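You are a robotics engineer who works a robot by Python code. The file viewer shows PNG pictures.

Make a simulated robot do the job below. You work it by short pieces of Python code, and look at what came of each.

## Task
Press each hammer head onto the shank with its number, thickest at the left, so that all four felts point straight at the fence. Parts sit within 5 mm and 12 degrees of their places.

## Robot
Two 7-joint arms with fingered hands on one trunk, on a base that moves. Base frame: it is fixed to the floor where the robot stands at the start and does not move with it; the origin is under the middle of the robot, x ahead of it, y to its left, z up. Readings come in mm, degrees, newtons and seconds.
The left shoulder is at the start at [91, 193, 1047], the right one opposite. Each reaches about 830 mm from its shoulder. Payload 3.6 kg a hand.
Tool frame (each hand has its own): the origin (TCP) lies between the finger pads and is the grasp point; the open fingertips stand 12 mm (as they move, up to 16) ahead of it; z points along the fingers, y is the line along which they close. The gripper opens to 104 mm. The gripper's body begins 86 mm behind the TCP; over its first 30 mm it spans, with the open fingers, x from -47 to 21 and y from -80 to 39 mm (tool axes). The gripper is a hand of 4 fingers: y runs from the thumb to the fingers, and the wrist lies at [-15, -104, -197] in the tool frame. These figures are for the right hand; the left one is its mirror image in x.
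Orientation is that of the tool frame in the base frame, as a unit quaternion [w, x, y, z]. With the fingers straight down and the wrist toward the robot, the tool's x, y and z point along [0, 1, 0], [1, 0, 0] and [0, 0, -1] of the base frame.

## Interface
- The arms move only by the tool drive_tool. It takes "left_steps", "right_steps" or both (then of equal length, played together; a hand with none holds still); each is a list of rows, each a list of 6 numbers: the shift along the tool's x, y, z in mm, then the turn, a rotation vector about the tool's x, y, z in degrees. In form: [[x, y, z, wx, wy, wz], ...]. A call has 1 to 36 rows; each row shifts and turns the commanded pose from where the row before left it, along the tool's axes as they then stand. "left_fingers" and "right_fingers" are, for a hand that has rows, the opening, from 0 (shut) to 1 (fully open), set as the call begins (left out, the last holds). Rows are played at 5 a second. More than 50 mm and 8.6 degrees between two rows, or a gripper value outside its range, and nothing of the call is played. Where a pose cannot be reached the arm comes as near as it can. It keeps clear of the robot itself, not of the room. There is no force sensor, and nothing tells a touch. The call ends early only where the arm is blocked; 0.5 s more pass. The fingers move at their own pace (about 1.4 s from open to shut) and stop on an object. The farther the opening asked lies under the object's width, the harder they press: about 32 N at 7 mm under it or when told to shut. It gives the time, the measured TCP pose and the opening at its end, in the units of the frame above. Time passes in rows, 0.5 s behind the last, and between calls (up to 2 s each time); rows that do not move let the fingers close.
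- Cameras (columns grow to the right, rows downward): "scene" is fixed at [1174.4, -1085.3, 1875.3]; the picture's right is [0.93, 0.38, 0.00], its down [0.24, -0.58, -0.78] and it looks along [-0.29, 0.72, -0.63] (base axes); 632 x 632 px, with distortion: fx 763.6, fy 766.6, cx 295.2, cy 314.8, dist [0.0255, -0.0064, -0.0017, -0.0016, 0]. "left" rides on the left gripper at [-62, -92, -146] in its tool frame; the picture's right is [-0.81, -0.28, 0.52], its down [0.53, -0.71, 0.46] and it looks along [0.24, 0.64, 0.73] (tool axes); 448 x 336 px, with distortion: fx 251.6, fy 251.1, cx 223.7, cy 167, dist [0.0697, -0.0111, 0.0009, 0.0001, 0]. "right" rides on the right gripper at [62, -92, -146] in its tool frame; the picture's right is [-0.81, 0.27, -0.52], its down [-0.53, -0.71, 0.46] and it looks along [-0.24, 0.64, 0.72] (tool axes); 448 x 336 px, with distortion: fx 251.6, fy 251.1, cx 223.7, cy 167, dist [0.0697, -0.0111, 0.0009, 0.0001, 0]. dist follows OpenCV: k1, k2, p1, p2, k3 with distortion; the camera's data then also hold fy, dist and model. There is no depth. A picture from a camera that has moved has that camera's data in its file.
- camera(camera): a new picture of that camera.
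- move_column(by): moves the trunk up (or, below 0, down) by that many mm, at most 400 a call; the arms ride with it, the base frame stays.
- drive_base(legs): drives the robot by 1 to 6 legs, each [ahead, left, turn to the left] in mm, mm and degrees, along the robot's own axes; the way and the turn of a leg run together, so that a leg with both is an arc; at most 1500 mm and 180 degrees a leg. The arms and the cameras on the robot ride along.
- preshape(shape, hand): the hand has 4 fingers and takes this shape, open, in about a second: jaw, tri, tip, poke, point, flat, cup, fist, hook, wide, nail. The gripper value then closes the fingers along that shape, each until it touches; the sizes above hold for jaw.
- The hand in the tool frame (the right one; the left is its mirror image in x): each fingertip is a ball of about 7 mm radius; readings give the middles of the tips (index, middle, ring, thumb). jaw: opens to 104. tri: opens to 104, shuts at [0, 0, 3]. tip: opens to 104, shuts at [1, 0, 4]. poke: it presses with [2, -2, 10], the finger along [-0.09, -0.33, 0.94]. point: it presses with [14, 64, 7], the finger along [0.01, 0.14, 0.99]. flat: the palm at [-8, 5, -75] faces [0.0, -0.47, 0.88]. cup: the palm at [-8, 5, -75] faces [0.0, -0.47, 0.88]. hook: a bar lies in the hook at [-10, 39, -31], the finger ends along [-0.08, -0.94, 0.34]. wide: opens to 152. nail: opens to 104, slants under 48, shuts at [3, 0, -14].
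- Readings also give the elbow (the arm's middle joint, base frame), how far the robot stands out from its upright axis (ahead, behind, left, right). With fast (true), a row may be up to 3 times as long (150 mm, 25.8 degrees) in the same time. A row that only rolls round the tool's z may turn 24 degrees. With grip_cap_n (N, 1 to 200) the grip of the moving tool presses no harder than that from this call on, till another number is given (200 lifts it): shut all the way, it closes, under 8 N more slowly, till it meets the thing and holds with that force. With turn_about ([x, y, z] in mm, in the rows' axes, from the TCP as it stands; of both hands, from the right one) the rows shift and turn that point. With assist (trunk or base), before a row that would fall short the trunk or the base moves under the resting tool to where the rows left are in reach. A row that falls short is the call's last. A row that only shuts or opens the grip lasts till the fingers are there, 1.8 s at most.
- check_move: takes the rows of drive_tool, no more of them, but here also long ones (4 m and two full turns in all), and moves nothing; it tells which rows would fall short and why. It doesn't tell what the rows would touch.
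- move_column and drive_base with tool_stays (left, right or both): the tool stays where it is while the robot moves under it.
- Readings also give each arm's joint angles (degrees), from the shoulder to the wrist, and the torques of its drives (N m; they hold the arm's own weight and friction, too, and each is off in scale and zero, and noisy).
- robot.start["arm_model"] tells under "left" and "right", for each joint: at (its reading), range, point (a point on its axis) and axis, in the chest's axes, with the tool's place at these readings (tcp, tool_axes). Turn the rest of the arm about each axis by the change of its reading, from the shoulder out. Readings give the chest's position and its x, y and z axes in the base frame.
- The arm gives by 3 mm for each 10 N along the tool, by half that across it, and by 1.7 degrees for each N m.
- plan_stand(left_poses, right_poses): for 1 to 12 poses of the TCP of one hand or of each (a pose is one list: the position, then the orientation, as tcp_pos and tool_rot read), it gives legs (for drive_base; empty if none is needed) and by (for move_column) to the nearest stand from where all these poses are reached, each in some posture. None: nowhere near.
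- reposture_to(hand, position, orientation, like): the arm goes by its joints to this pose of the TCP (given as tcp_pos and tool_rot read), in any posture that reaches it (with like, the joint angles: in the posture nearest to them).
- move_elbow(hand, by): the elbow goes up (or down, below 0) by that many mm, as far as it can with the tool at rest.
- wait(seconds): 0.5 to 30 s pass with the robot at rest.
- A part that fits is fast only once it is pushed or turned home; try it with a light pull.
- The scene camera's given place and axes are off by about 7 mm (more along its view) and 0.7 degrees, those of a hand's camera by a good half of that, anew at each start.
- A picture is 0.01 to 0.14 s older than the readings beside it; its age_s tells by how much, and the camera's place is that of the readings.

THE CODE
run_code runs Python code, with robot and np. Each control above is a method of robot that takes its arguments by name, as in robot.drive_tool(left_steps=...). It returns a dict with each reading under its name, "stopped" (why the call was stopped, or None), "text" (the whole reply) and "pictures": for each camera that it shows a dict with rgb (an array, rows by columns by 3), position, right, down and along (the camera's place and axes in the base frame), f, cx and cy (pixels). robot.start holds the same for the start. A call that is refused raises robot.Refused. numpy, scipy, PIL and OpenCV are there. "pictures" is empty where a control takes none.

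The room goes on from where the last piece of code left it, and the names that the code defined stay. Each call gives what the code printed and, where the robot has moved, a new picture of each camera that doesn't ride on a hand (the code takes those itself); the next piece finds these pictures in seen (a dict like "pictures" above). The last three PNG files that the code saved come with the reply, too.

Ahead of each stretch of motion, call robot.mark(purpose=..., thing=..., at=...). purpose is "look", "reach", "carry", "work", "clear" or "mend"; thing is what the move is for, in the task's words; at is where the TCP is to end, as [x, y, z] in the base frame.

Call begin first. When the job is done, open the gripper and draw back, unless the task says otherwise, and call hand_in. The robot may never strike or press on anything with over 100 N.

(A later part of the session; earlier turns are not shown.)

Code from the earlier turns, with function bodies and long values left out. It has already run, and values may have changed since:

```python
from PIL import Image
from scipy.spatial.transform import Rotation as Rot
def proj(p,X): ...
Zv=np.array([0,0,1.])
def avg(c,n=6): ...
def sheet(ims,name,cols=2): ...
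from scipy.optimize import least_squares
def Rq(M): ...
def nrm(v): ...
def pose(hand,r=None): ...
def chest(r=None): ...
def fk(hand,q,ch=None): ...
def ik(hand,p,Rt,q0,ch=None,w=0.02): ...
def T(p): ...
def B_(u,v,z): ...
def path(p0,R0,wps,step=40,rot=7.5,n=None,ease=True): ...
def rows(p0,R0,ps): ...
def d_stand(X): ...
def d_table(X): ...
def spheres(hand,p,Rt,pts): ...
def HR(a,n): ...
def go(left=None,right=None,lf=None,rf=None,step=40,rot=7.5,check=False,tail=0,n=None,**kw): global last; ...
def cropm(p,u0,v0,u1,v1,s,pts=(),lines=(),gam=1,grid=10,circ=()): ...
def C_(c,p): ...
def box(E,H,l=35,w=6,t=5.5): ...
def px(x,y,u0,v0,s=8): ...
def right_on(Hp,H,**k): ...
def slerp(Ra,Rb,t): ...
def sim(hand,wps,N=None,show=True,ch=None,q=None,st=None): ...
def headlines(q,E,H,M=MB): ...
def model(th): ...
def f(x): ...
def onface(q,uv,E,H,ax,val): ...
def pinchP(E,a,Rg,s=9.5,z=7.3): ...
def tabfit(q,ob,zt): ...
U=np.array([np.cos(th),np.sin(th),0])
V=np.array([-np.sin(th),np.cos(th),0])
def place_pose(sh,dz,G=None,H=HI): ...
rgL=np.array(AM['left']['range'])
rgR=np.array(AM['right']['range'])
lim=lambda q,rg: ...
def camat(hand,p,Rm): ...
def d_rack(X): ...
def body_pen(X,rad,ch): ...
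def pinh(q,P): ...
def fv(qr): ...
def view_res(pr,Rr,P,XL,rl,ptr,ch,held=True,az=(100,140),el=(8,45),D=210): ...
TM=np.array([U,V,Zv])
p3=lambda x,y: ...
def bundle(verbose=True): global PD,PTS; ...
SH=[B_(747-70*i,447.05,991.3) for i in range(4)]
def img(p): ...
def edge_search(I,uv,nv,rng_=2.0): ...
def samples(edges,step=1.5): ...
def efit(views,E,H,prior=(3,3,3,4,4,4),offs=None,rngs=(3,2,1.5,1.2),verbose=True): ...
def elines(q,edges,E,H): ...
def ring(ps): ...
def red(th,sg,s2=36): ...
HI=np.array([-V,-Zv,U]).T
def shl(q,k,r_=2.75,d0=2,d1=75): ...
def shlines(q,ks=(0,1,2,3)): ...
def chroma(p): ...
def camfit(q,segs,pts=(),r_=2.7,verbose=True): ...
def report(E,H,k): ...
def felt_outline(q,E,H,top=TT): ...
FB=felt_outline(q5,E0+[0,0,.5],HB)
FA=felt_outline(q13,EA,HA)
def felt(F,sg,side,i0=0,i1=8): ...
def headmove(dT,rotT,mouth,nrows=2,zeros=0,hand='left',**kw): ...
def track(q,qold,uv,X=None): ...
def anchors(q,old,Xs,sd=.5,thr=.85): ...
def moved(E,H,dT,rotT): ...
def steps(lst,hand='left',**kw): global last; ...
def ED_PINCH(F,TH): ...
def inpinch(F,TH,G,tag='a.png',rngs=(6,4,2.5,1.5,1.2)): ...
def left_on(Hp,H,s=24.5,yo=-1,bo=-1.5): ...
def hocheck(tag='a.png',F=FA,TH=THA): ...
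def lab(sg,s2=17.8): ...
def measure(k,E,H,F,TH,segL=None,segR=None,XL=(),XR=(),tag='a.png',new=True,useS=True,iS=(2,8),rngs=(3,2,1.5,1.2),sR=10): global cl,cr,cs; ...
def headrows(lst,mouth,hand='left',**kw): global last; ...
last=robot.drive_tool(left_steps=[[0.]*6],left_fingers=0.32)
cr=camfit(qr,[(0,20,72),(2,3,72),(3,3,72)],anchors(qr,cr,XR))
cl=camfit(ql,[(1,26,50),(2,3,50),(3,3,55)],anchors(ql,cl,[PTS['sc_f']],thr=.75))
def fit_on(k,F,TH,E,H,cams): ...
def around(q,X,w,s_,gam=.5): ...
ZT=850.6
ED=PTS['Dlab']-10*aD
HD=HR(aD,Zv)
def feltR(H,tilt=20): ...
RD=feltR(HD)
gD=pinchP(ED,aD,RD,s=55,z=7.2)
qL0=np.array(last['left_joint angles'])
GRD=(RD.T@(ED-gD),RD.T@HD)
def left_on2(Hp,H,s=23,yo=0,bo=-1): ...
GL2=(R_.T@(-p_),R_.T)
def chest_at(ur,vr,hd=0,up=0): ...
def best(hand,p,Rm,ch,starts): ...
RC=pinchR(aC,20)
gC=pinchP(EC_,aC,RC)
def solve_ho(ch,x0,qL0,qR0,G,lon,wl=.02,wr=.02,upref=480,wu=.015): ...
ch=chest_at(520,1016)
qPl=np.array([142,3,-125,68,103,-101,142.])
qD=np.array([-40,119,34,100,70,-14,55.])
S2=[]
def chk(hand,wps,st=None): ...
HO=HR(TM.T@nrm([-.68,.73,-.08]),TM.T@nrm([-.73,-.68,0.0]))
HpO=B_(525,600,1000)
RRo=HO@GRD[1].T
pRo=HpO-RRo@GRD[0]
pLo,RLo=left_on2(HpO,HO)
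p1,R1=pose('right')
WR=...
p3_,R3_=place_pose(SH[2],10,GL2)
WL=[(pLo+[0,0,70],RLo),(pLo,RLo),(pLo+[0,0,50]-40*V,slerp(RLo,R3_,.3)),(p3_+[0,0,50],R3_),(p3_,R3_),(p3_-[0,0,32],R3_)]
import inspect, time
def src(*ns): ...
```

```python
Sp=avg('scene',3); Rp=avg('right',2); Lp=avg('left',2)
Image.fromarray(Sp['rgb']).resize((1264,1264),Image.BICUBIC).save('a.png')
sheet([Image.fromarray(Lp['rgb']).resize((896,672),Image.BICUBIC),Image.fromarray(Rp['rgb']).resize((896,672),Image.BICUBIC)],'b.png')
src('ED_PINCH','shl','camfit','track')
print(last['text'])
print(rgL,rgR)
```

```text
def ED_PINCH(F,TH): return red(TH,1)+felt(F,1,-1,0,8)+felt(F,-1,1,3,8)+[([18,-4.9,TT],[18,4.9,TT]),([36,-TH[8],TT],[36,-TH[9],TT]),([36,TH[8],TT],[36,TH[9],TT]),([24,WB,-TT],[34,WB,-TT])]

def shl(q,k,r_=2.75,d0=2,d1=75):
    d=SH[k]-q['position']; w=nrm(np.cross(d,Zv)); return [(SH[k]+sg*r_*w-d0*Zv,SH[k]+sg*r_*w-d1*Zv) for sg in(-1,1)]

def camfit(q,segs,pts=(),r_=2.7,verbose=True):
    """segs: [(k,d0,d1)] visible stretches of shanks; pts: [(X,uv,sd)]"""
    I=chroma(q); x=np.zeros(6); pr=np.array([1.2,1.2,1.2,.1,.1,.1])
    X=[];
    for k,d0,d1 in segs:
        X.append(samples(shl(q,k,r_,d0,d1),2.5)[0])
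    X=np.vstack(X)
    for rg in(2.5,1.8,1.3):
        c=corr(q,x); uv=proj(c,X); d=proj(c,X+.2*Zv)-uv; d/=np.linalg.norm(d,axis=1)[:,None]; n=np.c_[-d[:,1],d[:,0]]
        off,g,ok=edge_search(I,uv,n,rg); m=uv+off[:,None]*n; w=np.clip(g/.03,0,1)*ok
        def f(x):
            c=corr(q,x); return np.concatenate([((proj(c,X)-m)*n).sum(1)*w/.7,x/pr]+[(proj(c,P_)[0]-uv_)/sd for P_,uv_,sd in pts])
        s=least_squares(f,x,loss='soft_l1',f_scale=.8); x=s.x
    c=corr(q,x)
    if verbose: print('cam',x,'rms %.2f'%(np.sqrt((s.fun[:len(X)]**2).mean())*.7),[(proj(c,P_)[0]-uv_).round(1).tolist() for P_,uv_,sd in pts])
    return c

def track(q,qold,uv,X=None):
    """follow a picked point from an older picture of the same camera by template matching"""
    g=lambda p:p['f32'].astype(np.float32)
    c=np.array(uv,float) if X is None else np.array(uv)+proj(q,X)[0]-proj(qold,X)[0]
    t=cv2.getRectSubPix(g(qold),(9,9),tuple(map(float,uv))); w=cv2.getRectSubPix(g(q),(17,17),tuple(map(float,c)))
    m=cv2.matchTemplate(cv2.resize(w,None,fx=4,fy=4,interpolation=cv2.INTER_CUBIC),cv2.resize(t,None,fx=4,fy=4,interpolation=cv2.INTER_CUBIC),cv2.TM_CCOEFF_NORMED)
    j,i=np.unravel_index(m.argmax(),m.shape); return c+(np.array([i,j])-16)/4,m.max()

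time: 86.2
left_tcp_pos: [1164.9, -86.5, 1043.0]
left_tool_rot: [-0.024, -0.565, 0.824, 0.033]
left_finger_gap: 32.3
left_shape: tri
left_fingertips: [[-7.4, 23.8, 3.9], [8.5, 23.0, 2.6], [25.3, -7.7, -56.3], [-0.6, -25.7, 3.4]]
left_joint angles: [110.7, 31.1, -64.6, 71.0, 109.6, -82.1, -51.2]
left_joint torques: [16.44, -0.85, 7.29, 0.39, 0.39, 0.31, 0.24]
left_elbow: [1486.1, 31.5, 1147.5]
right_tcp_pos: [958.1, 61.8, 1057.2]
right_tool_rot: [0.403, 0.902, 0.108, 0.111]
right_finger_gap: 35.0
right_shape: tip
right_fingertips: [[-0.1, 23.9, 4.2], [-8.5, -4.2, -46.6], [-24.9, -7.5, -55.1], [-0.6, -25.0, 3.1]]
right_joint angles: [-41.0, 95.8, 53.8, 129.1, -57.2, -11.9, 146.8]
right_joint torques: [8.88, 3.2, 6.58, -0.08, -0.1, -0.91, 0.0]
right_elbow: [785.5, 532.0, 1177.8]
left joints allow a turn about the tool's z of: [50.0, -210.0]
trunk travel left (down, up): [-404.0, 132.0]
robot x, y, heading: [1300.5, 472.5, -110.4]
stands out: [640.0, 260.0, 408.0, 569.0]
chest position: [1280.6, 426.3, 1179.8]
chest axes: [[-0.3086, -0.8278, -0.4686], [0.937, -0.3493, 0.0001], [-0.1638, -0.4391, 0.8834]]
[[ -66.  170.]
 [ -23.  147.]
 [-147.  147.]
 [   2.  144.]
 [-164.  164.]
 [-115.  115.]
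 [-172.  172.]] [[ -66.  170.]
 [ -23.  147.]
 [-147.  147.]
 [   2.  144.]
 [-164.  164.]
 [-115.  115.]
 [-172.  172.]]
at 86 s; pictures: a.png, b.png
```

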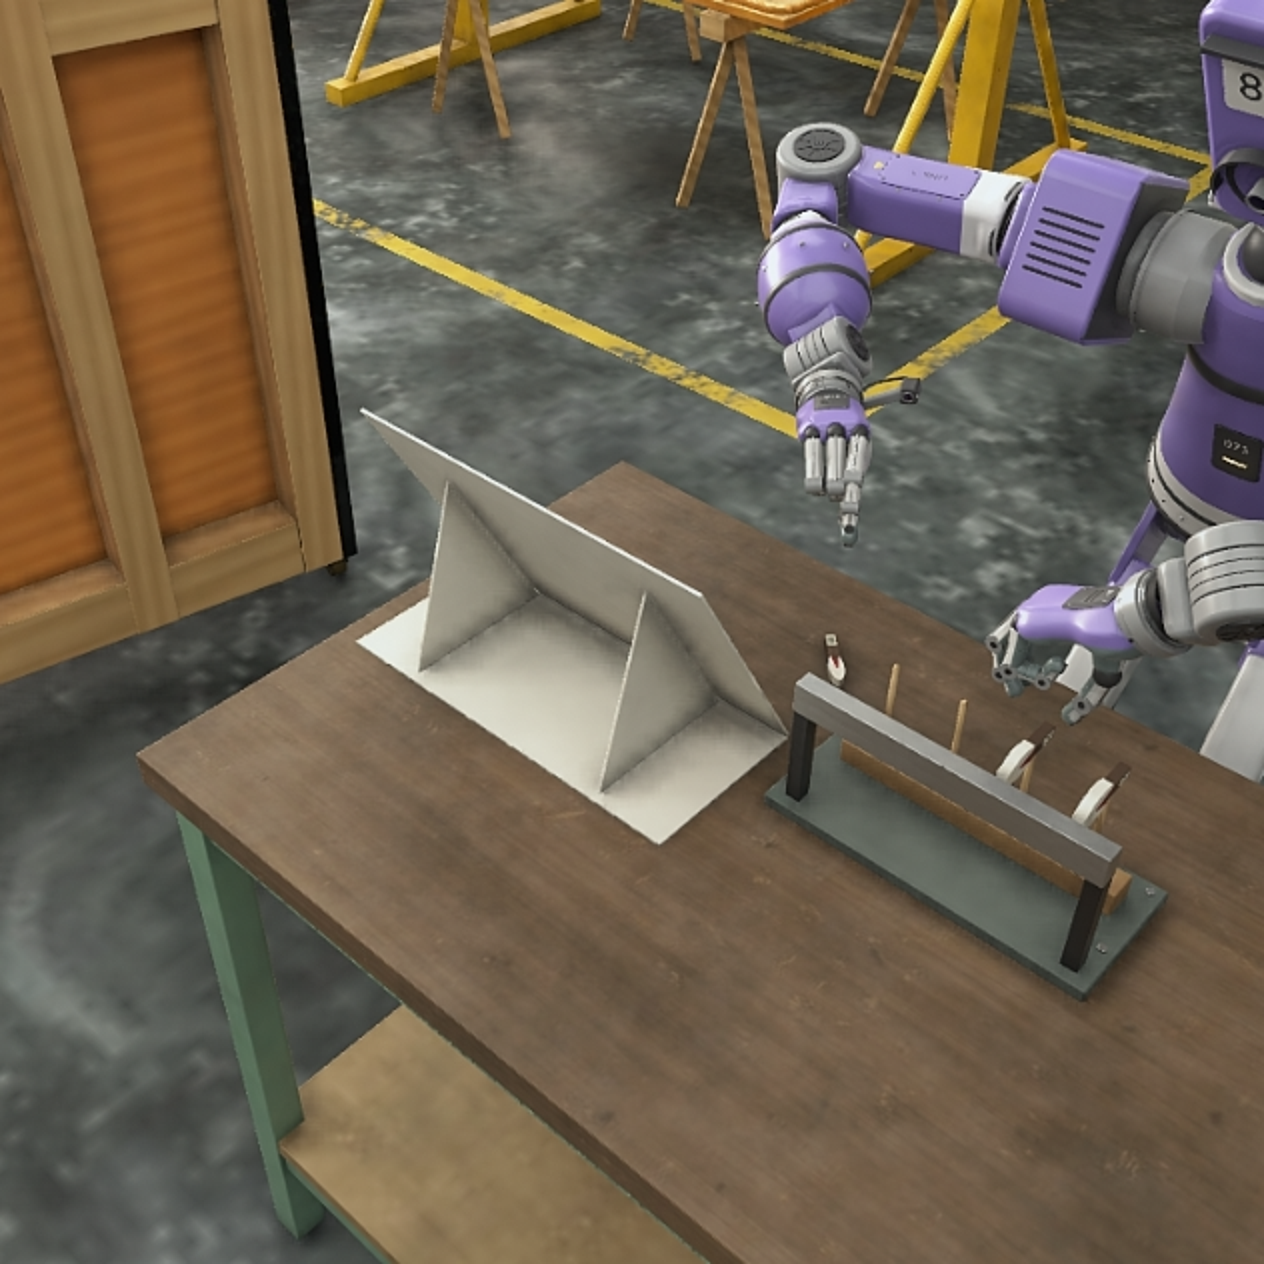

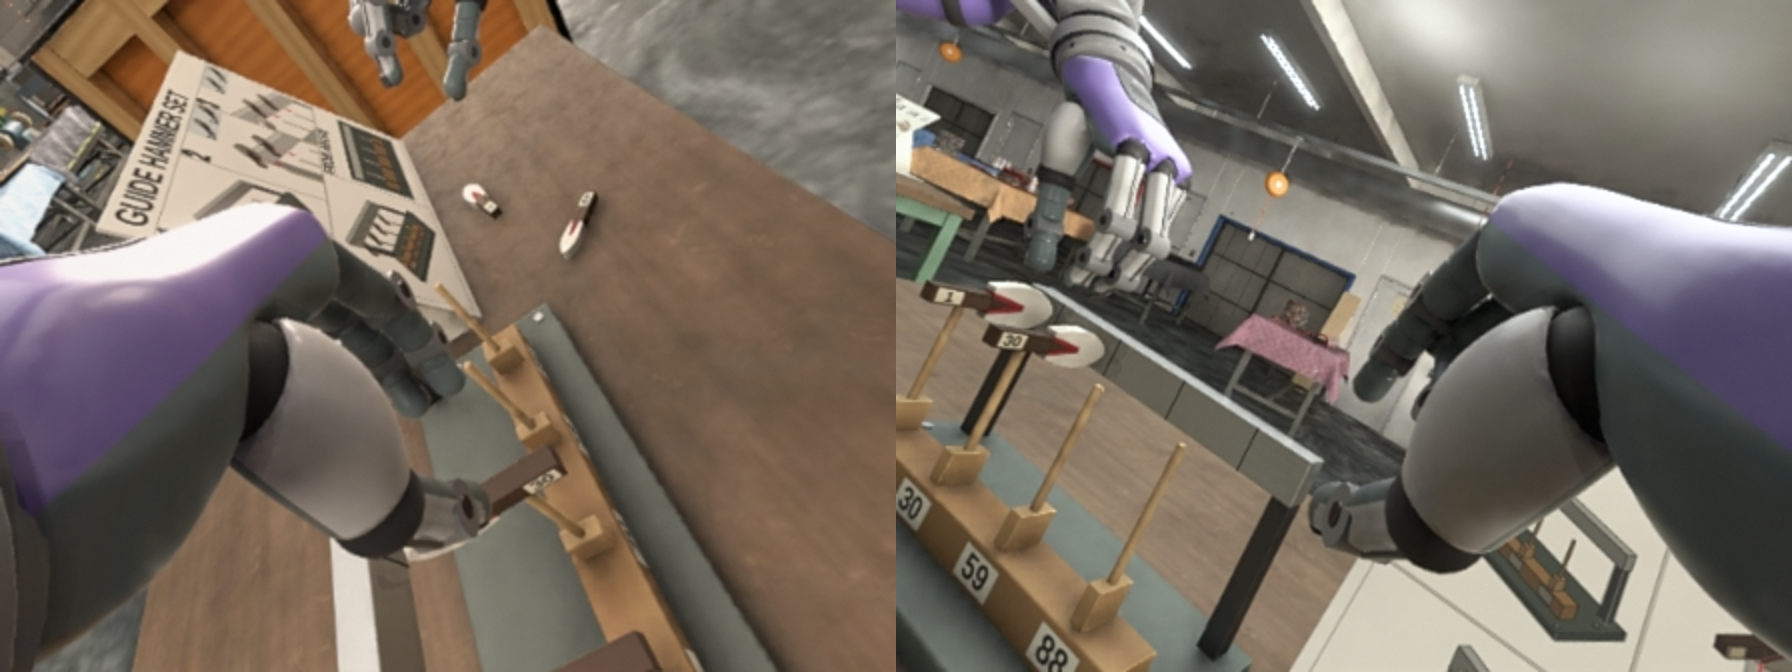

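```python
print('CH now',chest()[0],chest_at(606,1016,0,130)[0])
print('gD',T(gD),TM@RD,'gC',T(gC),TM@RC)
print('HO',T(HpO),TM@HO)
qRn=np.array(last['right_joint angles']); qLn=np.array(last['left_joint angles'])
pPl,RPl=place_pose(SH[2],7,GL2); pP3,RP3=place_pose(SH[3],7)
pV,RV=pose('right')
for (ur,vr,hd,up) in [(606,1016,0,130),(520,1016,0,130),(520,1016,-15,130),(480,1016,0,130),(520,1056,0,130),(520,1016,10,130),(520,1016,0,200)]:
    ch=chest_at(ur,vr,hd,up); print('---',ur,vr,hd,up)
    print(' D  ',best('right',gD,RD,ch,[[-37,117,36,106,51,-33,67]]),'|',best('right',gD,RD,ch,[[-43,111,39,89,137,-23,-21]]))
    print(' C  ',best('right',gC,RC,ch,[[-50,125,48,135,30,-80,150]]),'|',best('right',gC,RC,ch,[[39,49,-31,137,11,-96,99]]))
    print(' view',best('right',pV,RV,ch,[qRn]),'|',best('right',pV,RV,ch,[[-41,96,54,129,30,-12,60]]))
    print(' pl2',best('left',pPl,RPl,ch,[[0,60,-30,90,0,-60,0],qLn,[-30,90,-60,90,0,-40,-40]]),' pl3',best('left',pP3,RP3,ch,[qLn]))
```

```text
CH now [1280.6  426.3 1179.8] [1290.57  445.05 1304.  ]
gD [261.59 483.74 861.11] [[ 0.92  0.19  0.34]
 [ 0.18 -0.98  0.06]
 [ 0.34 -0.   -0.94]] gC [388.05 572.28 861.21] [[ 0.66 -0.72  0.24]
 [-0.67 -0.7  -0.24]
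 [ 0.34 -0.   -0.94]]
HO [ 525.  600. 1000.] [[-0.68  0.05 -0.73]
 [ 0.73 -0.06 -0.68]
 [-0.08 -1.   -0.  ]]
--- 606 1016 0 130
 D   [-69 135  21  66  49  26  85] lim -3 | [-89 122  66  66 156 -21 -47] lim -23
 C   [-76 135  41 116  13 -69 163] lim -10 | [ 28  44 -40 116  -2 -75 104] lim 28
 view [-50 121  23 114 -80 -48 172] lim 0 | [-82 107  66 114  90  28 -11] lim -16
 pl2 [  99  -16  -86   30   52 -110  132] lim 5  pl3 [ 93   9 -73  53 102 -65 -62] lim 32
--- 520 1016 0 130
 D   [-67 137  27  79  71  13  63] lim -1 | [-80 127  55  79 141  -7 -23] lim -14
 C   [-82 147  50 114  20 -79 164] lim -16 | [ 32  31 -47 114 -10 -85 104] lim 30
 view [-58 130  34 119 -62 -51 154] lim 8 | [-59 130  34 119 -62 -51 154] lim 7
 pl2 [  74  -12  -26   56  -24 -123  102] lim -8  pl3 [ 91  21 -71  60 104 -68 -66] lim 44
--- 520 1016 -15 130
 D   [-75 155  40  64  15  13 115] lim -9 | [-83 149  59  64 141 -16 -25] lim -17
 C   [-83 162  54 104  23 -74 155] lim -17 | [ 44  20 -60 104  -8 -82  99] lim 33
 view [-68 145  49 108 -63 -41 156] lim -2 | [-68 145  49 108 -63 -41 156] lim -2
 pl2 [  63  -12    3   77  -55 -122   82] lim -7  pl3 [ 86  47 -69  79 106 -62 -59] lim 53
--- 480 1016 0 130
 D   [-75 133  45  83  18  -1 106] lim -9 | [-67 140  29  83  98   9  37] lim -1
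 C   [-84 153  54 112  23 -83 164] lim -18 | [ 37  27 -55 112 -11 -89 108] lim 26
 view [-61 137  37 119 -54 -55 149] lim 5 | [-61 136  37 119 -54 -55 149] lim 5
 pl2 [  69  -18   -5   63  -49 -116   86] lim -1  pl3 [ 90  26 -70  61 106 -70 -69] lim 45
--- 520 1056 0 130
 D   [-71 142  30  67  47  16  90] lim -5 | [-84 132  61  67 145 -14 -28] lim -18
 C   [-80 149  51 107  23 -73 161] lim -14 | [ 39  30 -48 107  -6 -83 103] lim 32
 view [-61 132  39 111 -63 -46 159] lim 5 | [-61 132  39 111 -63 -46 159] lim 5
 pl2 [ 103   -6  -96   31   61 -104  126] lim 11  pl3 [ 94  11 -69  37 106 -73 -78] lim 34
--- 520 1016 10 130
 D   [-61 127  15  86  90  18  45] lim 5 | [-82 112  55  86 141  -4 -26] lim -16
 C   [-81 138  46 120  18 -82 171] lim -15 | [ 24  39 -40 120  -9 -87 111] lim 24
 view [-50 120  20 125 -63 -57 154] lim 16 | [-50 120  20 125 -64 -57 154] lim 16
 pl2 [ 109  -17 -118   35   84  -98  131] lim 6  pl3 [ 98   4 -84  41 118 -68 -77] lim 27
--- 520 1016 0 200
 D   [-85 146  27  61  71  21  69] lim -19 | [-103  134   73   61  149  -13  -41] lim -37
 C   [-94 152  49 100  16 -72 166] lim -28 | [ 29  29 -51 100 -13 -74 110] lim 41
 view [-73 138  33 107 -66 -58 161] lim -7 | [-73 138  33 107 -66 -58 161] lim -7
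 pl2 [  91   -2  -95   41   57 -102  135] lim 13  pl3 [ 83  15 -71  46 105 -66 -78] lim 38
at 86 s; pictures: none, as the robot has not moved
```

```python
print('CH now',chest()[0],chest_at(606,1016,0,0)[0]); print(chest()[1],chest_at(606,1016,0,0)[1])
print('pl2',T(pPl),TM@RPl)
for (ur,vr,hd,up) in [(606,1016,0,0),(520,1016,0,0),(520,1016,-15,0),(480,1016,0,0),(520,1056,0,0),(520,1016,10,0),(520,1016,0,50)]:
    ch=chest_at(ur,vr,hd,up); print('---',ur,vr,hd,up)
    print(' D  ',best('right',gD,RD,ch,[[-37,117,36,106,51,-33,67]]),'|',best('right',gD,RD,ch,[[-43,111,39,89,137,-23,-21]]))
    print(' C  ',best('right',gC,RC,ch,[[-50,125,48,135,30,-80,150]]),'|',best('right',gC,RC,ch,[[39,49,-31,137,11,-96,99]]))
    print(' view',best('right',pV,RV,ch,[qRn]),'|',best('right',pV,RV,ch,[[-41,96,54,129,30,-12,60]]))
    print(' pl2',best('left',pPl,RPl,ch,[[0,60,-30,90,0,-60,0],qLn,[-30,90,-60,90,0,-40,-40],[90,0,-80,50,50,-100,130]]),' pl3',best('left',pP3,RP3,ch,[qLn]))
```

```text
CH now [1280.6  426.3 1179.8] [1282.72  424.39 1180.5 ]
[[-0.31  0.94 -0.16]
 [-0.83 -0.35 -0.44]
 [-0.47  0.    0.88]] [[-0.31  0.94 -0.17]
 [-0.83 -0.35 -0.44]
 [-0.47  0.    0.88]]
pl2 [ 607.    446.05 1009.2 ] [[ 0.  1.  0.]
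 [ 1.  0.  0.]
 [ 0.  0. -1.]]
--- 606 1016 0 0
 D   [-30 125  11  89  15  18 114] lim 22 | [-43 111  39  89 138 -22 -21] lim 23
 C   [-48 124  42 137  26 -77 152] lim 7 | [ 64  63 -61 137  18 -91 119] lim 7
 view [-39  96  51 129 -61 -12 150] lim 15 | [-39  96  52 129 -61 -12 150] lim 15
 pl2 [ 136  -12 -122   49  105 -106  140] lim 9  pl3 [110  14 -69  66 103 -72 -47] lim 37
--- 520 1016 0 0
 D   [-39 120  33 100 108 -11  17] lim 27 | [-38 120  32 100 110 -11  16] lim 27
 C   [-59 140  56 135  33 -90 159] lim 7 | [  90   47  -90  135   22 -102  136] lim 9
 view [-36 114  45 134 -37 -33 133] lim 10 | [-36 114  46 134 -37 -33 132] lim 10
 pl2 [ 142    3 -125   68  104 -101  143] lim 14  pl3 [108  26 -67  72 106 -76 -52] lim 39
--- 520 1016 -15 0
 D   [-52 140  50  88 119 -16   7] lim 7 | [-52 141  49  88 121 -16   6] lim 6
 C   [-62 157  63 124  36 -86 150] lim -10 | [  39    1  -35  124  -20 -100   65] lim 15
 view [-45 137  57 123 -39 -31 140] lim 10 | [-46 137  57 123 -39 -31 140] lim 10
 pl2 [ 140   30 -117   86   94 -110  154] lim 5  pl3 [103  51 -63  89 107 -73 -46] lim 42
--- 480 1016 0 0
 D   [-41 123  36 104  77 -11  51] lim 24 | [-32 134  18 104 135   2   3] lim 13
 C   [-62 148  60 132  37 -94 161] lim -1 | [  36    9  -33  132  -22 -107   75] lim 8
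 view [-39 123  48 135 -31 -41 130] lim 9 | [-39 123  49 135 -30 -41 129] lim 9
 pl2 [ 143    9 -125   73  101 -100  142] lim 15  pl3 [107  31 -66  73 107 -78 -55] lim 37
--- 520 1056 0 0
 D   [-44 125  37  90 130 -13  -2] lim 22 | [-43 126  36  90 133 -13  -4] lim 21
 C   [-58 141  57 127  35 -84 154] lim 6 | [102  45 -99 127  28 -93 139] lim 17
 view [-37 120  47 126 -41 -31 141] lim 18 | [-38 119  47 126 -41 -30 140] lim 18
 pl2 [ 136   -2 -123   50   99 -103  133] lim 12  pl3 [111  19 -67  55 107 -79 -61] lim 36
--- 520 1016 10 0
 D   [-31  98  31 106  91 -21  24] lim 35 | [-14 113   1 106 134  -4  -7] lim 30
 C   [-56 128  49 141  30 -92 164] lim 3 | [  97   59 -101  141   24 -100  147] lim 3
 view [-36  92  47 140 -27 -27 114] lim 4 | [-36  92  47 140 -27 -27 114] lim 4
 pl2 [ 137  -12 -121   51  101 -103  134] lim 11  pl3 [111   9 -69  57 106 -78 -59] lim 32
--- 520 1016 0 50
 D   [-47 129  26  93  29   4 101] lim 18 | [-51 125  34  93 135  -5  -9] lim 15
 C   [-68 142  53 128  27 -86 161] lim -2 | [ 29  19 -29 128 -15 -96  81] lim 16
 view [-42 121  37 130 -51 -41 145] lim 14 | [-42 121  37 130 -51 -41 145] lim 14
 pl2 [ 132    2 -124   65   99  -99  144] lim 16  pl3 [101  25 -69  69 105 -73 -57] lim 42
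at 86 s; pictures: none, as the robot has not moved
```

```python
def feltG(tilt,s=56,z=7.0):
    R_=feltR(HD,tilt); c=ED+s*HD[:,0]; c[2]=ZT+z; g=c-R_@np.array([0.5,-0.8,3.7]); return g,R_,(R_.T@(ED-g),R_.T@HD)
def armpts(pts): return np.array([pts[5]*(1-t)+pts[3]*t for t in np.linspace(0,1,6)])
def solve2(ch,x0,qL0,qR0,G,lon,wl=.02,wr=.02,upref=480,wu=.015,mg=22):
    def f(x):
        qL,qr=x[:7],x[7:]
        pl,Rl,ptl=fk('left',qL,ch); pr,Rr,ptr=fk('right',qr,ch)
        H=Rr@G[1]; Hp=pr+Rr@G[0]
        p1,R1_=lon(Hp,H)
        res=[(pl-p1),np.degrees(Rot.from_matrix(Rl@R1_.T).as_rotvec())*3,wl*(qL-qL0),wr*(qr-qR0)]
        for q,rg in((qL,rgL),(qr,rgR)): res.append(.3*np.maximum(0,mg-np.minimum(q-rg[:,0],rg[:,1]-q)))
        for hand,p,Rt,pts in(('left',pl,Rl,ptl),('right',pr,Rr,ptr)):
            X,rad=spheres(hand,p,Rt,pts); X=np.vstack([X,Hp+60*H[:,0]]); rad=np.r_[rad,25]
            res+=[.3*np.maximum(0,rad+40-d_stand(X)),.3*np.maximum(0,rad+45-d_table(X)),.3*np.maximum(0,rad+40-d_rack(X)),.3*body_pen(X,rad,ch)]
        A_,B2=armpts(ptl),armpts(ptr); res.append(.3*np.maximum(0,150-np.linalg.norm(A_[:,None]-B2[None],axis=2)).ravel())
        t=T(pl); res.append([.05*max(0,t[1]-620),.01*(t[2]-980),wu*(t[0]-upref)])
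        return np.concatenate(res)
    s=least_squares(f,x0,max_nfev=50); x=s.x
    pr,Rr,_=fk('right',x[7:],ch)
    return s.cost,x,pr+Rr@G[0],Rr@G[1]
g30,R30,G30=feltG(30)
lon=lambda Hp,H:left_on(Hp,H,s=25.5,bo=-1)
rng=np.random.default_rng(1); t0=time.time(); outs=[]
ch=chest_at(560,1016,0,0)
qD=np.array([-35,120,25,95,40,0,90.])
while time.time()-t0<45:
    x0=np.r_[rng.uniform(rgL[:,0]+20,rgL[:,1]-20),qD+rng.normal(0,1,7)*[30,30,30,15,70,40,70]]
    if rng.random()<.5: x0[:4]=qLn[:4]+rng.normal(0,25,4)
    c,x,Hp,H=solve2(ch,x0,qLn,qD,G30,lon,upref=500); outs.append((c,x,Hp,H))
outs.sort(key=lambda o:o[0]); print(len(outs))
for c,x,Hp,H in outs[:14]: print('%.1f'%c,x[:7].round().astype(int),x[7:].round().astype(int),T(Hp).round(),'a',(TM@H[:,0]).round(2),'b',(TM@H[:,1]).round(2))
```

```text
95
2.1 [ 129   -1 -110  111   63  -93  -83] [-30 125  34 121  67  -8 109] [523. 528. 976.] a [-0.92  0.18 -0.36] b [-0.06 -0.95 -0.3 ]
2.1 [ 129   -1 -110  111   63  -93  -83] [-30 125  34 121  67  -8 109] [523. 528. 976.] a [-0.92  0.18 -0.36] b [-0.06 -0.95 -0.3 ]
2.1 [ 129   -1 -110  111   63  -93  -83] [-30 125  34 121  67  -8 109] [523. 528. 976.] a [-0.92  0.18 -0.36] b [-0.06 -0.95 -0.3 ]
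2.1 [ 129   -1 -110  111   63  -93  -83] [-30 125  34 121  67  -8 109] [523. 528. 976.] a [-0.92  0.18 -0.36] b [-0.06 -0.95 -0.3 ]
2.1 [ 129   -1 -110  111   63  -93  -83] [-30 125  34 121  67  -8 109] [523. 528. 976.] a [-0.92  0.18 -0.36] b [-0.06 -0.95 -0.3 ]
2.3 [ 122    6 -101  113   60  -93  -88] [-33 125  44 120  84 -24  96] [524. 527. 970.] a [-0.95  0.22 -0.22] b [-0.12 -0.92 -0.38]
2.5 [ 130    8 -106  113   69  -81  -93] [-36 124  50 121  84 -32 102] [522. 524. 968.] a [-0.93  0.32 -0.18] b [-0.21 -0.86 -0.46]
3.0 [ 115   -1 -102  105   48  -93  -94] [-22 125  22 122  37 -11 141] [468. 512. 951.] a [-0.91  0.31 -0.27] b [-0.23 -0.93 -0.29]
3.9 [106  10 -97 105  27 -71 -92] [-33 125  49 121  53 -48 114] [442. 457. 952.] a [-0.92  0.38  0.1 ] b [-0.39 -0.92 -0.06]
4.0 [ 140    5 -123  116   52  -48  -65] [-41 125  62 122  72 -60 105] [475. 515. 940.] a [-0.92  0.34  0.18] b [-0.38 -0.87 -0.3 ]
4.1 [ 128   20  -94  115   49  -78 -111] [-39 125  73 122  61 -54 122] [ 518.  440. 1088.] a [-0.87  0.44 -0.21] b [-0.43 -0.9  -0.1 ]
4.3 [ 97  -1 -93  92   1 -85 -77] [-29 125  44 115  41 -33  98] [441. 427. 983.] a [-0.98  0.07  0.21] b [-0.02 -0.97  0.25]
5.5 [ 112   12  -88   98    9  -73 -112] [-36 125  64 113  27 -40 129] [ 481.  357. 1142.] a [-0.92  0.28 -0.26] b [-0.37 -0.85  0.37]
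6.1 [ 129   -2 -103   99   96  -93 -119] [ 45  52 -20 123  85 -73  99] [509. 572. 953.] a [-0.75  0.59 -0.29] b [-0.12 -0.56 -0.82]
at 86 s; pictures: none, as the robot has not moved
```

```python
ch=chest()
x0=np.r_[[129,-1,-110,111,63,-93,-83],[-30,125,34,121,67,-8,109]].astype(float)
sols=[]
for tilt in(30,25,20):
  g_,R_,G_=feltG(tilt)
  for qr0 in ([-30,125,11,89,15,18,114],[-37,117,36,106,51,-33,67],[-44,107,47,89,-53,29,167]):
    for upref in(540,):
        c,x,Hp,H=solve2(ch,x0,qLn,np.array(qr0,float),G_,lon,upref=upref); sols.append((tilt,c,x,Hp,H))
        print(tilt,'%.1f'%c,x[:7].round().astype(int),x[7:].round().astype(int),T(Hp).round(),'a',(TM@H[:,0]).round(2),'b',(TM@H[:,1]).round(2))
  print('  D',[best('right',g_,R_,ch,[q]) for q in([-30,125,11,89,15,18,114],[-37,117,36,106,51,-33,67],[-44,107,47,89,-53,29,167])])
tilt,c,x,Hp,H=sols[0]
for hand,q in(('left',x[:7]),('right',x[7:])):
    p,R_,pts=fk(hand,q); print(hand,T(p).round(),'wrist',T(pts[5]).round(),'elbow',T(pts[3]).round(),'shoulder',T(pts[1]).round())
print(T(ch[0]))
```

```text
30 2.4 [ 127   -2 -107  108   68  -93  -94] [-29 125  27 122  45  -3 140] [556. 538. 960.] a [-0.86  0.32 -0.41] b [-0.12 -0.89 -0.45]
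30 2.0 [ 125    0 -104  111   65  -91  -81] [-33 119  43 122  88 -25  86] [550. 552. 957.] a [-0.96  0.18 -0.21] b [-0.09 -0.91 -0.4 ]
30 3.9 [ 127   -2 -110  111   69  -93  -89] [-34 125  30 122  32  -3 150] [570. 551. 948.] a [-0.86  0.28 -0.42] b [-0.08 -0.89 -0.45]
  D ['[-38 119  22  81   9  30 121] lim 28', '[-34 128   7  81  35  33 104] lim 19', '[-39 118  23  81   6  30 123] lim 27']
25 2.6 [ 126   -2 -108  108   66  -93  -99] [-30 125  28 122  48  -7 138] [552. 532. 954.] a [-0.81  0.38 -0.44] b [-0.16 -0.88 -0.46]
25 2.0 [ 124   -1 -104  111   65  -92  -82] [-33 121  43 122  89 -28  85] [550. 556. 956.] a [-0.95  0.2  -0.25] b [-0.08 -0.91 -0.41]
25 4.1 [ 124   -2 -109  108   63  -93  -97] [-31 125  28 123  33  -8 150] [550. 530. 949.] a [-0.82  0.36 -0.44] b [-0.17 -0.89 -0.42]
  D ['[-36 118  23  85  -4  24 129] lim 29', '[-31 129   5  85  35  27 101] lim 18', '[-37 117  25  85  -8  24 132] lim 29']
20 2.8 [ 125   -2 -108  107   64  -93 -104] [-31 125  30 122  51 -10 136] [546. 525. 951.] a [-0.77  0.43 -0.47] b [-0.2  -0.86 -0.46]
20 1.9 [ 126   -1 -102  114   71  -93  -72] [-32 124  50 122  97 -40  76] [558. 582. 965.] a [-0.98  0.08 -0.18] b [ 0.01 -0.9  -0.44]
20 4.5 [ 125   -2 -109  107   63  -93 -104] [-31 125  29 123  36 -10 150] [545. 522. 952.] a [-0.76  0.43 -0.49] b [-0.21 -0.87 -0.44]
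  D ['[-33 118  21  89 -15  18 138] lim 29', '[-29 126   9  89  20  19 110] lim 21', '[-34 117  24  89 -20  19 142] lim 30']
left [536. 550. 951.] wrist [ 494.  695. 1116.] elbow [ 762.  640. 1210.] shoulder [ 797.  949. 1170.]
right [504. 554. 940.] wrist [ 339.  628. 1071.] elbow [ 166.  771. 1254.] shoulder [ 412.  947. 1170.]
[ 604.03  965.74 1179.8 ]
at 86 s; pictures: none, as the robot has not moved
```

```python
print('FA',FA.round(1).tolist()); print('FB',FB.round(1).tolist())
gD,RD,GRD=feltG(25)
def hoD(Ht,a,b):
    a=nrm(TM.T@np.array(a,float)); b=TM.T@np.array(b,float); b=nrm(b-a*(a@b)); H=np.array([a,b,np.cross(a,b)]).T; Hp=B_(*Ht)
    Rr=H@GRD[1].T; pr=Hp-Rr@GRD[0]; pl,Rl=lon(Hp,H); return Hp,H,pr,Rr,pl,Rl
HpO,HO,pRo,RRo,pLo,RLo=hoD((552,568,975),(-.96,.17,-.22),(-.07,-.9,-.43))
print(best('left',pLo,RLo,ch,[[124,-1,-104,111,65,-92,-82]]),best('right',pRo,RRo,ch,[[-33,121,43,122,89,-28,85]]))
pL0,RL0=pose('left'); pR0,RR0=pose('right')
gpre=gD+30*Zv
G_typ=(np.array([-24.5,.8,3.5]),np.array([[1,0,0],[0,0,-1],[0,1,0.]]))
pP2,RP2=place_pose(SH[2],7,G_typ)
Lpre=(pLo-RLo[:,2]*45-HO[:,0]*15,RLo)
Rw=[(gD+90*Zv+25*V,RD),(gpre,RD),(gD,RD),(gD+50*Zv+15*V,RD),(pRo,RRo),(pRo,RRo),(pRo,RRo),(pRo+HO[:,0]*40,RRo),(pV,RV),(pV,RV)]
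Lw=[(pL0,RL0)]*4+[(Lpre[0]+60*U+30*Zv,RLo),Lpre,(pLo,RLo),(pLo,RLo),(pP2+40*Zv+20*V,RP2),(pP2,RP2)]
c=robot.check_move(right_steps=rows(pR0,RR0,Rw)); print(c['text'][:900]); print()
c=robot.check_move(left_steps=rows(pL0,RL0,Lw)); print(c['text'][:900]); print()
try:
    c=robot.check_move(left_steps=rows(pL0,RL0,Lw),right_steps=rows(pR0,RR0,Rw)); print(c['text'][:1200])
except robot.Refused as e: print(e)
print(c.keys())
```

```text
FA [[80.1, 0.0], [77.7, 4.6], [73.6, 8.2], [68.9, 10.8], [64.1, 12.4], [59.6, 13.3], [54.8, 13.2], [50.0, 12.9], [45.2, 12.0]]
FB [[83.5, 0.0], [80.8, 5.3], [76.8, 9.7], [71.3, 12.9], [65.7, 14.9], [60.3, 16.1], [54.6, 15.5], [49.0, 15.0], [43.6, 13.7]]
[ 132   -2 -106  113   73  -87  -77] lim 21 [-36 117  53 124  92 -37  82] lim 20
right hand would fall short: row 5 (row 5: joint 2, 7 at its end (1 is at the shoulder); short by 9.0 mm and 1.0 degrees; another posture of the arm reaches the last pose; with assist the robot looks for a place from which the rows are in reach)
right fingertips at the last pose, as now bent (base frame): [[963.0, 43.0, 1071.0], [937.0, 95.0, 1083.0], [919.0, 98.0, 1084.0], [957.0, 76.0, 1035.0]]

every row is in reach
left fingertips at the last pose, as now bent (base frame): [[1079.0, -45.0, 1004.0], [1074.0, -61.0, 1005.0], [1096.0, -87.0, 1064.0], [1122.0, -70.0, 1005.0]]

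every row is in reach
left fingertips at the last pose, as now bent (base frame): [[1079.0, -45.0, 1004.0], [1074.0, -61.0, 1005.0], [1096.0, -87.0, 1064.0], [1122.0, -70.0, 1005.0]]
right fingertips at the last pose, as now bent (base frame): [[963.0, 43.0, 1071.0], [937.0, 95.0, 1083.0], [919.0, 98.0, 1084.0], [957.0, 76.0, 1035.0]]
dict_keys(['stopped', 'text', 'every row is in reach', 'left fingertips at the last pose, as now bent (base frame)', 'right fingertips at the last pose, as now bent (base frame)', 'pictures'])
at 86 s; pictures: scene
```

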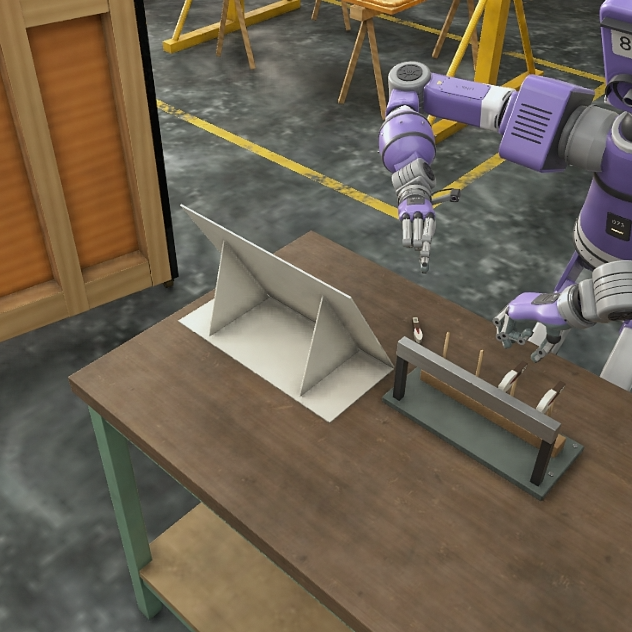

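```python
def okm(**a):
    c=robot.check_move(**a); t=c['text'].split('\n')[0]
    return 'OK' if t.startswith('every') else t[t.find('(')+1:t.find('; another') if '; another' in t else None][:110]
t0=time.time()
base_R=[(gD+90*Zv+25*V,RD),(gpre,RD),(gD,RD)]
for Ht,a,b in [((552,568,975),(-.96,.17,-.22),(-.07,-.9,-.43)),((510,550,960),(-.96,.17,-.22),(-.07,-.9,-.43)),((470,550,960),(-.96,.17,-.22),(-.07,-.9,-.43)),((510,550,960),(-.99,.1,-.05),(-.07,-.9,-.43)),((510,550,960),(-.96,.17,-.22),(-.07,-.95,-.2)),((510,550,960),(-.96,.17,-.22),(-.07,-.8,-.6)),((480,540,950),(-.96,.28,0),(-.25,-.9,-.25)),((450,520,950),(-.95,.2,0),(-.2,-.95,-.1))]:
    Hp,H,pr,Rr,pl,Rl=hoD(Ht,a,b)
    ps=base_R+path(gD,RD,[(gD+45*Zv+10*V,RD),(pr,Rr)])
    r1=okm(right_steps=rows(pR0,RR0,ps))
    Lw=[(pl-Rl[:,2]*45-H[:,0]*15+60*U+30*Zv,Rl),(pl-Rl[:,2]*45,Rl),(pl,Rl),(pP2+40*Zv+20*V,RP2),(pP2,RP2)]
    l1=okm(left_steps=rows(pL0,RL0,Lw))
    print(Ht,a,b,'\n   R',r1,best('right',pr,Rr,ch,[[-33,121,43,122,89,-28,85]]),best('right',pr,Rr,ch,[[-33,121,23,122,10,0,150]]),'\n   L',l1,best('left',pl,Rl,ch,[[124,-1,-104,111,65,-92,-82]]))
print(time.time()-t0)
```

```text
(552, 568, 975) (-0.96, 0.17, -0.22) (-0.07, -0.9, -0.43) 
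   R OK [-36 117  53 124  92 -37  82] lim 20 [ -9 151   7 124  43   9 149] lim -4 
   L OK [ 132   -2 -106  113   73  -87  -77] lim 21
(510, 550, 960) (-0.96, 0.17, -0.22) (-0.07, -0.9, -0.43) 
   R OK [-33 115  46 117 102 -35  67] lim 27 [-11 148   3 117  35  14 151] lim -1 
   L OK [ 127   -8 -105  101   71  -89  -82] lim 15
(470, 550, 960) (-0.96, 0.17, -0.22) (-0.07, -0.9, -0.43) 
   R OK [-27 111  40 114 111 -36  54] lim 30 [ -9 145  -2 114  29  19 152] lim 2 
   L OK [ 125  -15 -103   92   71  -90  -85] lim 8
(510, 550, 960) (-0.99, 0.1, -0.05) (-0.07, -0.9, -0.43) 
   R row 11: joint 2, 7 at its end (1 is at the shoulder); short by 32.0 mm and 3.0 degrees [-37 119  56 116  98 -48  69] lim 28 [ -8 162   0 116  32  18 157] lim -15 
   L OK [ 124   -3 -100  105   66  -87  -77] lim 20
(510, 550, 960) (-0.96, 0.17, -0.22) (-0.07, -0.95, -0.2) 
   R OK [-32 110  44 128  69 -30  91] lim 16 [-19 117  27 128  65 -22 100] lim 16 
   L OK [ 126   -9 -110  108   56  -91  -73] lim 14
(510, 550, 960) (-0.96, 0.17, -0.22) (-0.07, -0.8, -0.6) 
   R row 12: joint 2, 7 at its end (1 is at the shoulder); short by 26.0 mm and 3.0 degrees [-37 120  49 108 121 -43  53] lim 27 [-15 156   1 108  29  31 163] lim -9 
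   L OK [ 128   -8 -103   93   83  -88  -91] lim 15
(480, 540, 950) (-0.96, 0.28, 0) (-0.25, -0.9, -0.25) 
   R OK [-24 116  41 127  72 -45  96] lim 17 [-21 117  37 127  72 -42  97] lim 17 
   L OK [ 114   -1 -100  109   45  -87  -82] lim 22
(450, 520, 950) (-0.95, 0.2, 0) (-0.2, -0.95, -0.1) 
   R OK [-26 109  42 125  64 -41  88] lim 19 [-13 117  24 125  62 -32  95] lim 19 
   L OK [ 110   -8 -101  100   33  -90  -79] lim 15
5.411696195602417
at 86 s; pictures: scene
```

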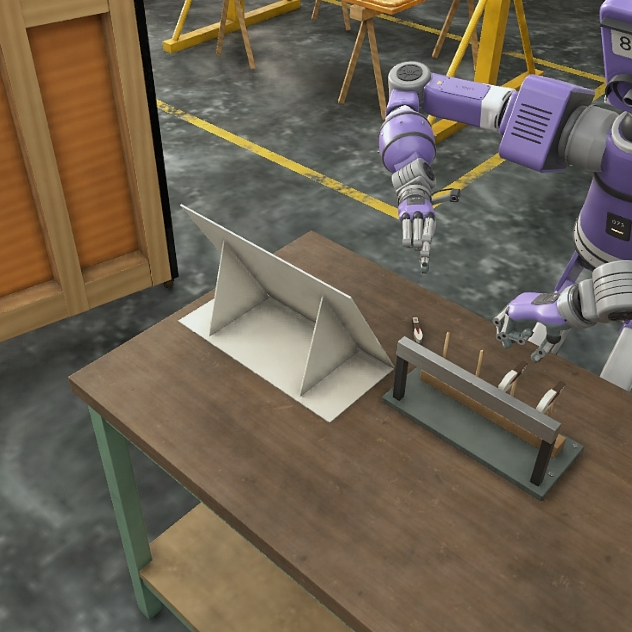

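```python
HpO,HO,pRo,RRo,pLo,RLo=hoD((490,548,965),(-.96,.26,-.08),(-.22,-.92,-.27))
wp=[(gD+95*Zv+22*V+40*U,slerp(RR0,RD,.8)),(gpre,RD)]
ps=path(pR0,RR0,wp)
print(okm(right_steps=rows(pR0,RR0,ps+[(gD,RD)]+path(gD,RD,[(gD+45*Zv+10*V,RD),(pRo,RRo)]))))
q=sim('right',wp)
# clearance of hand points to the stand along the way
loc=np.array([[0,32,4],[0,50,-35],[-40,45,-40],[-47,39,-90],[24,39,-90],[62,-92,-146]])
for p,Rm in ps: print(T(p).round(),d_stand(p+loc@Rm.T).round(),[round(T(x)[2]) for x in p+loc@Rm.T])
```

```text
OK
0 [ 947.55   68.79 1052.96] e0.0 [-36.  94.  50. 129. -47.  -8. 139.] lim 15 stand 143 elbow [ 787.  540. 1173.]
1 [ 926.4    80.8  1041.27] e0.1 [  9.  96.   5. 127. -40.  -3. 139.] lim 17 stand 141 elbow [ 790.  549. 1193.]
2 [ 905.22   90.24 1025.89] e0.0 [ 18.  99.  -5. 124. -37.   1. 142.] lim 20 stand 134 elbow [ 792.  550. 1212.]
3 [ 884.     97.18 1007.51] e0.0 [ 15. 102.  -4. 120. -34.   6. 144.] lim 24 stand 124 elbow [ 793.  544. 1225.]
4 [862.74 101.66 986.84] e0.0 [  8. 105.  -0. 115. -32.  10. 146.] lim 26 stand 111 elbow [ 792.  531. 1236.]
5 [841.46 103.73 964.58] e0.0 [ -1. 108.   6. 108. -29.  15. 148.] lim 24 stand 95 elbow [ 791.  512. 1243.]
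6 [820.14 103.33 939.65] e0.0 [-12. 110.  12. 101. -25.  19. 147.] lim 25 stand 75 elbow [ 789.  490. 1240.]
7 [798.76 100.1  907.83] e0.0 [-24. 113.  20.  92. -20.  23. 144.] lim 28 stand 46 elbow [ 787.  463. 1230.]
8 [788.06  97.54 890.74] e0.0 [-31. 115.  24.  87. -17.  26. 142.] lim 30 stand 30 elbow [ 786.  447. 1222.]
[ 420.  513. 1053.] [159. 187. 169. 195. 232. 338.] [1073, 1113, 1107, 1136, 1146, 1096]
[ 396.  517. 1041.] [153. 178. 160. 191. 225. 341.] [1059, 1099, 1091, 1123, 1138, 1105]
[ 372.  518. 1026.] [143. 164. 147. 182. 216. 338.] [1040, 1081, 1072, 1107, 1125, 1109]
[ 350.  517. 1008.] [130. 146. 131. 164. 202. 328.] [1018, 1059, 1049, 1086, 1108, 1109]
[329. 514. 987.] [113. 126. 112. 143. 178. 313.] [994, 1034, 1023, 1062, 1087, 1106]
[308. 508. 965.] [ 95. 103.  91. 119. 151. 292.] [968, 1007, 995, 1036, 1063, 1099]
[288. 500. 940.] [ 73.  78.  67.  93. 123. 267.] [940, 978, 965, 1007, 1036, 1086]
[269. 490. 908.] [ 47.  48.  39.  62.  89. 236.] [906, 942, 929, 972, 1001, 1062]
[260. 484. 891.] [ 32.  32.  24.  46.  71. 218.] [887, 922, 910, 952, 982, 1049]
at 86 s; pictures: scene
```

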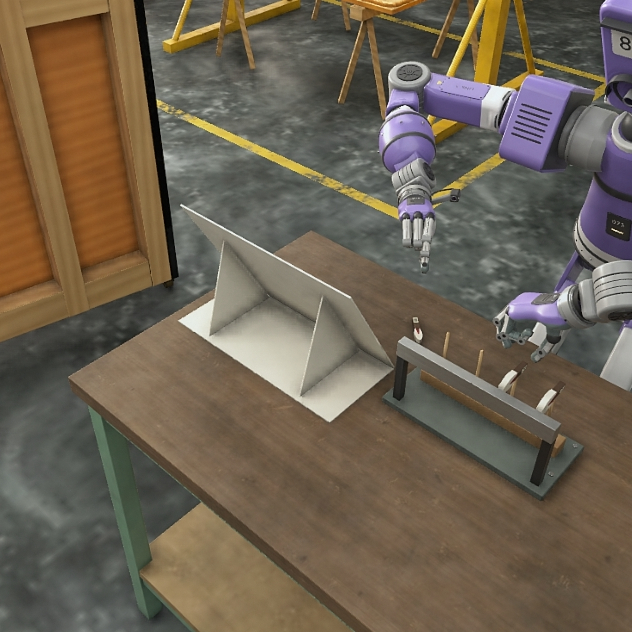

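```python
VIEW=(pV.copy(),RV.copy()); crV=dict(cr); clOld=dict(cl)
robot.mark(purpose='reach',thing='hammer head 59',at=[float(x) for x in gD])
go(right=wp,tail=1)
Rp=avg('right',4); Lp=avg('left',3); qr=C_('right',Rp); ql=C_('left',Lp)
u,v=proj(qr,ED+38*HD[:,0])[0]; u0,v0=int(u-55),int(v-45); print(u0,v0)
cropm(Rp,u0,v0,u0+110,v0+90,10,lines=[proj(qr,l) for l in box(ED,HD,36,6.4,5)],gam=.7).save('a.png')
sheet([Image.fromarray(Lp['rgb']).resize((896,672),Image.BICUBIC),Image.fromarray(Rp['rgb']).resize((896,672),Image.BICUBIC)],'b.png')
```

```text
t 88.8 rows 9 stopped None
right [788.3  96.8 890.3] err [ 0.24 -0.74 -0.44] [ 0.19 -0.19  0.08] gap 35.0 q [-26.0, 123.0, 10.5, 86.8, 9.9, 25.3, 122.1] tips [[-0.1, 23.9, 4.2], [-8.5, -4.2, -46.6], [-24.9, -7.5, -55.1], [-0.6, -25.0, 3.1]]
146 187
at 89 s; pictures: scene, a.png, b.png
```

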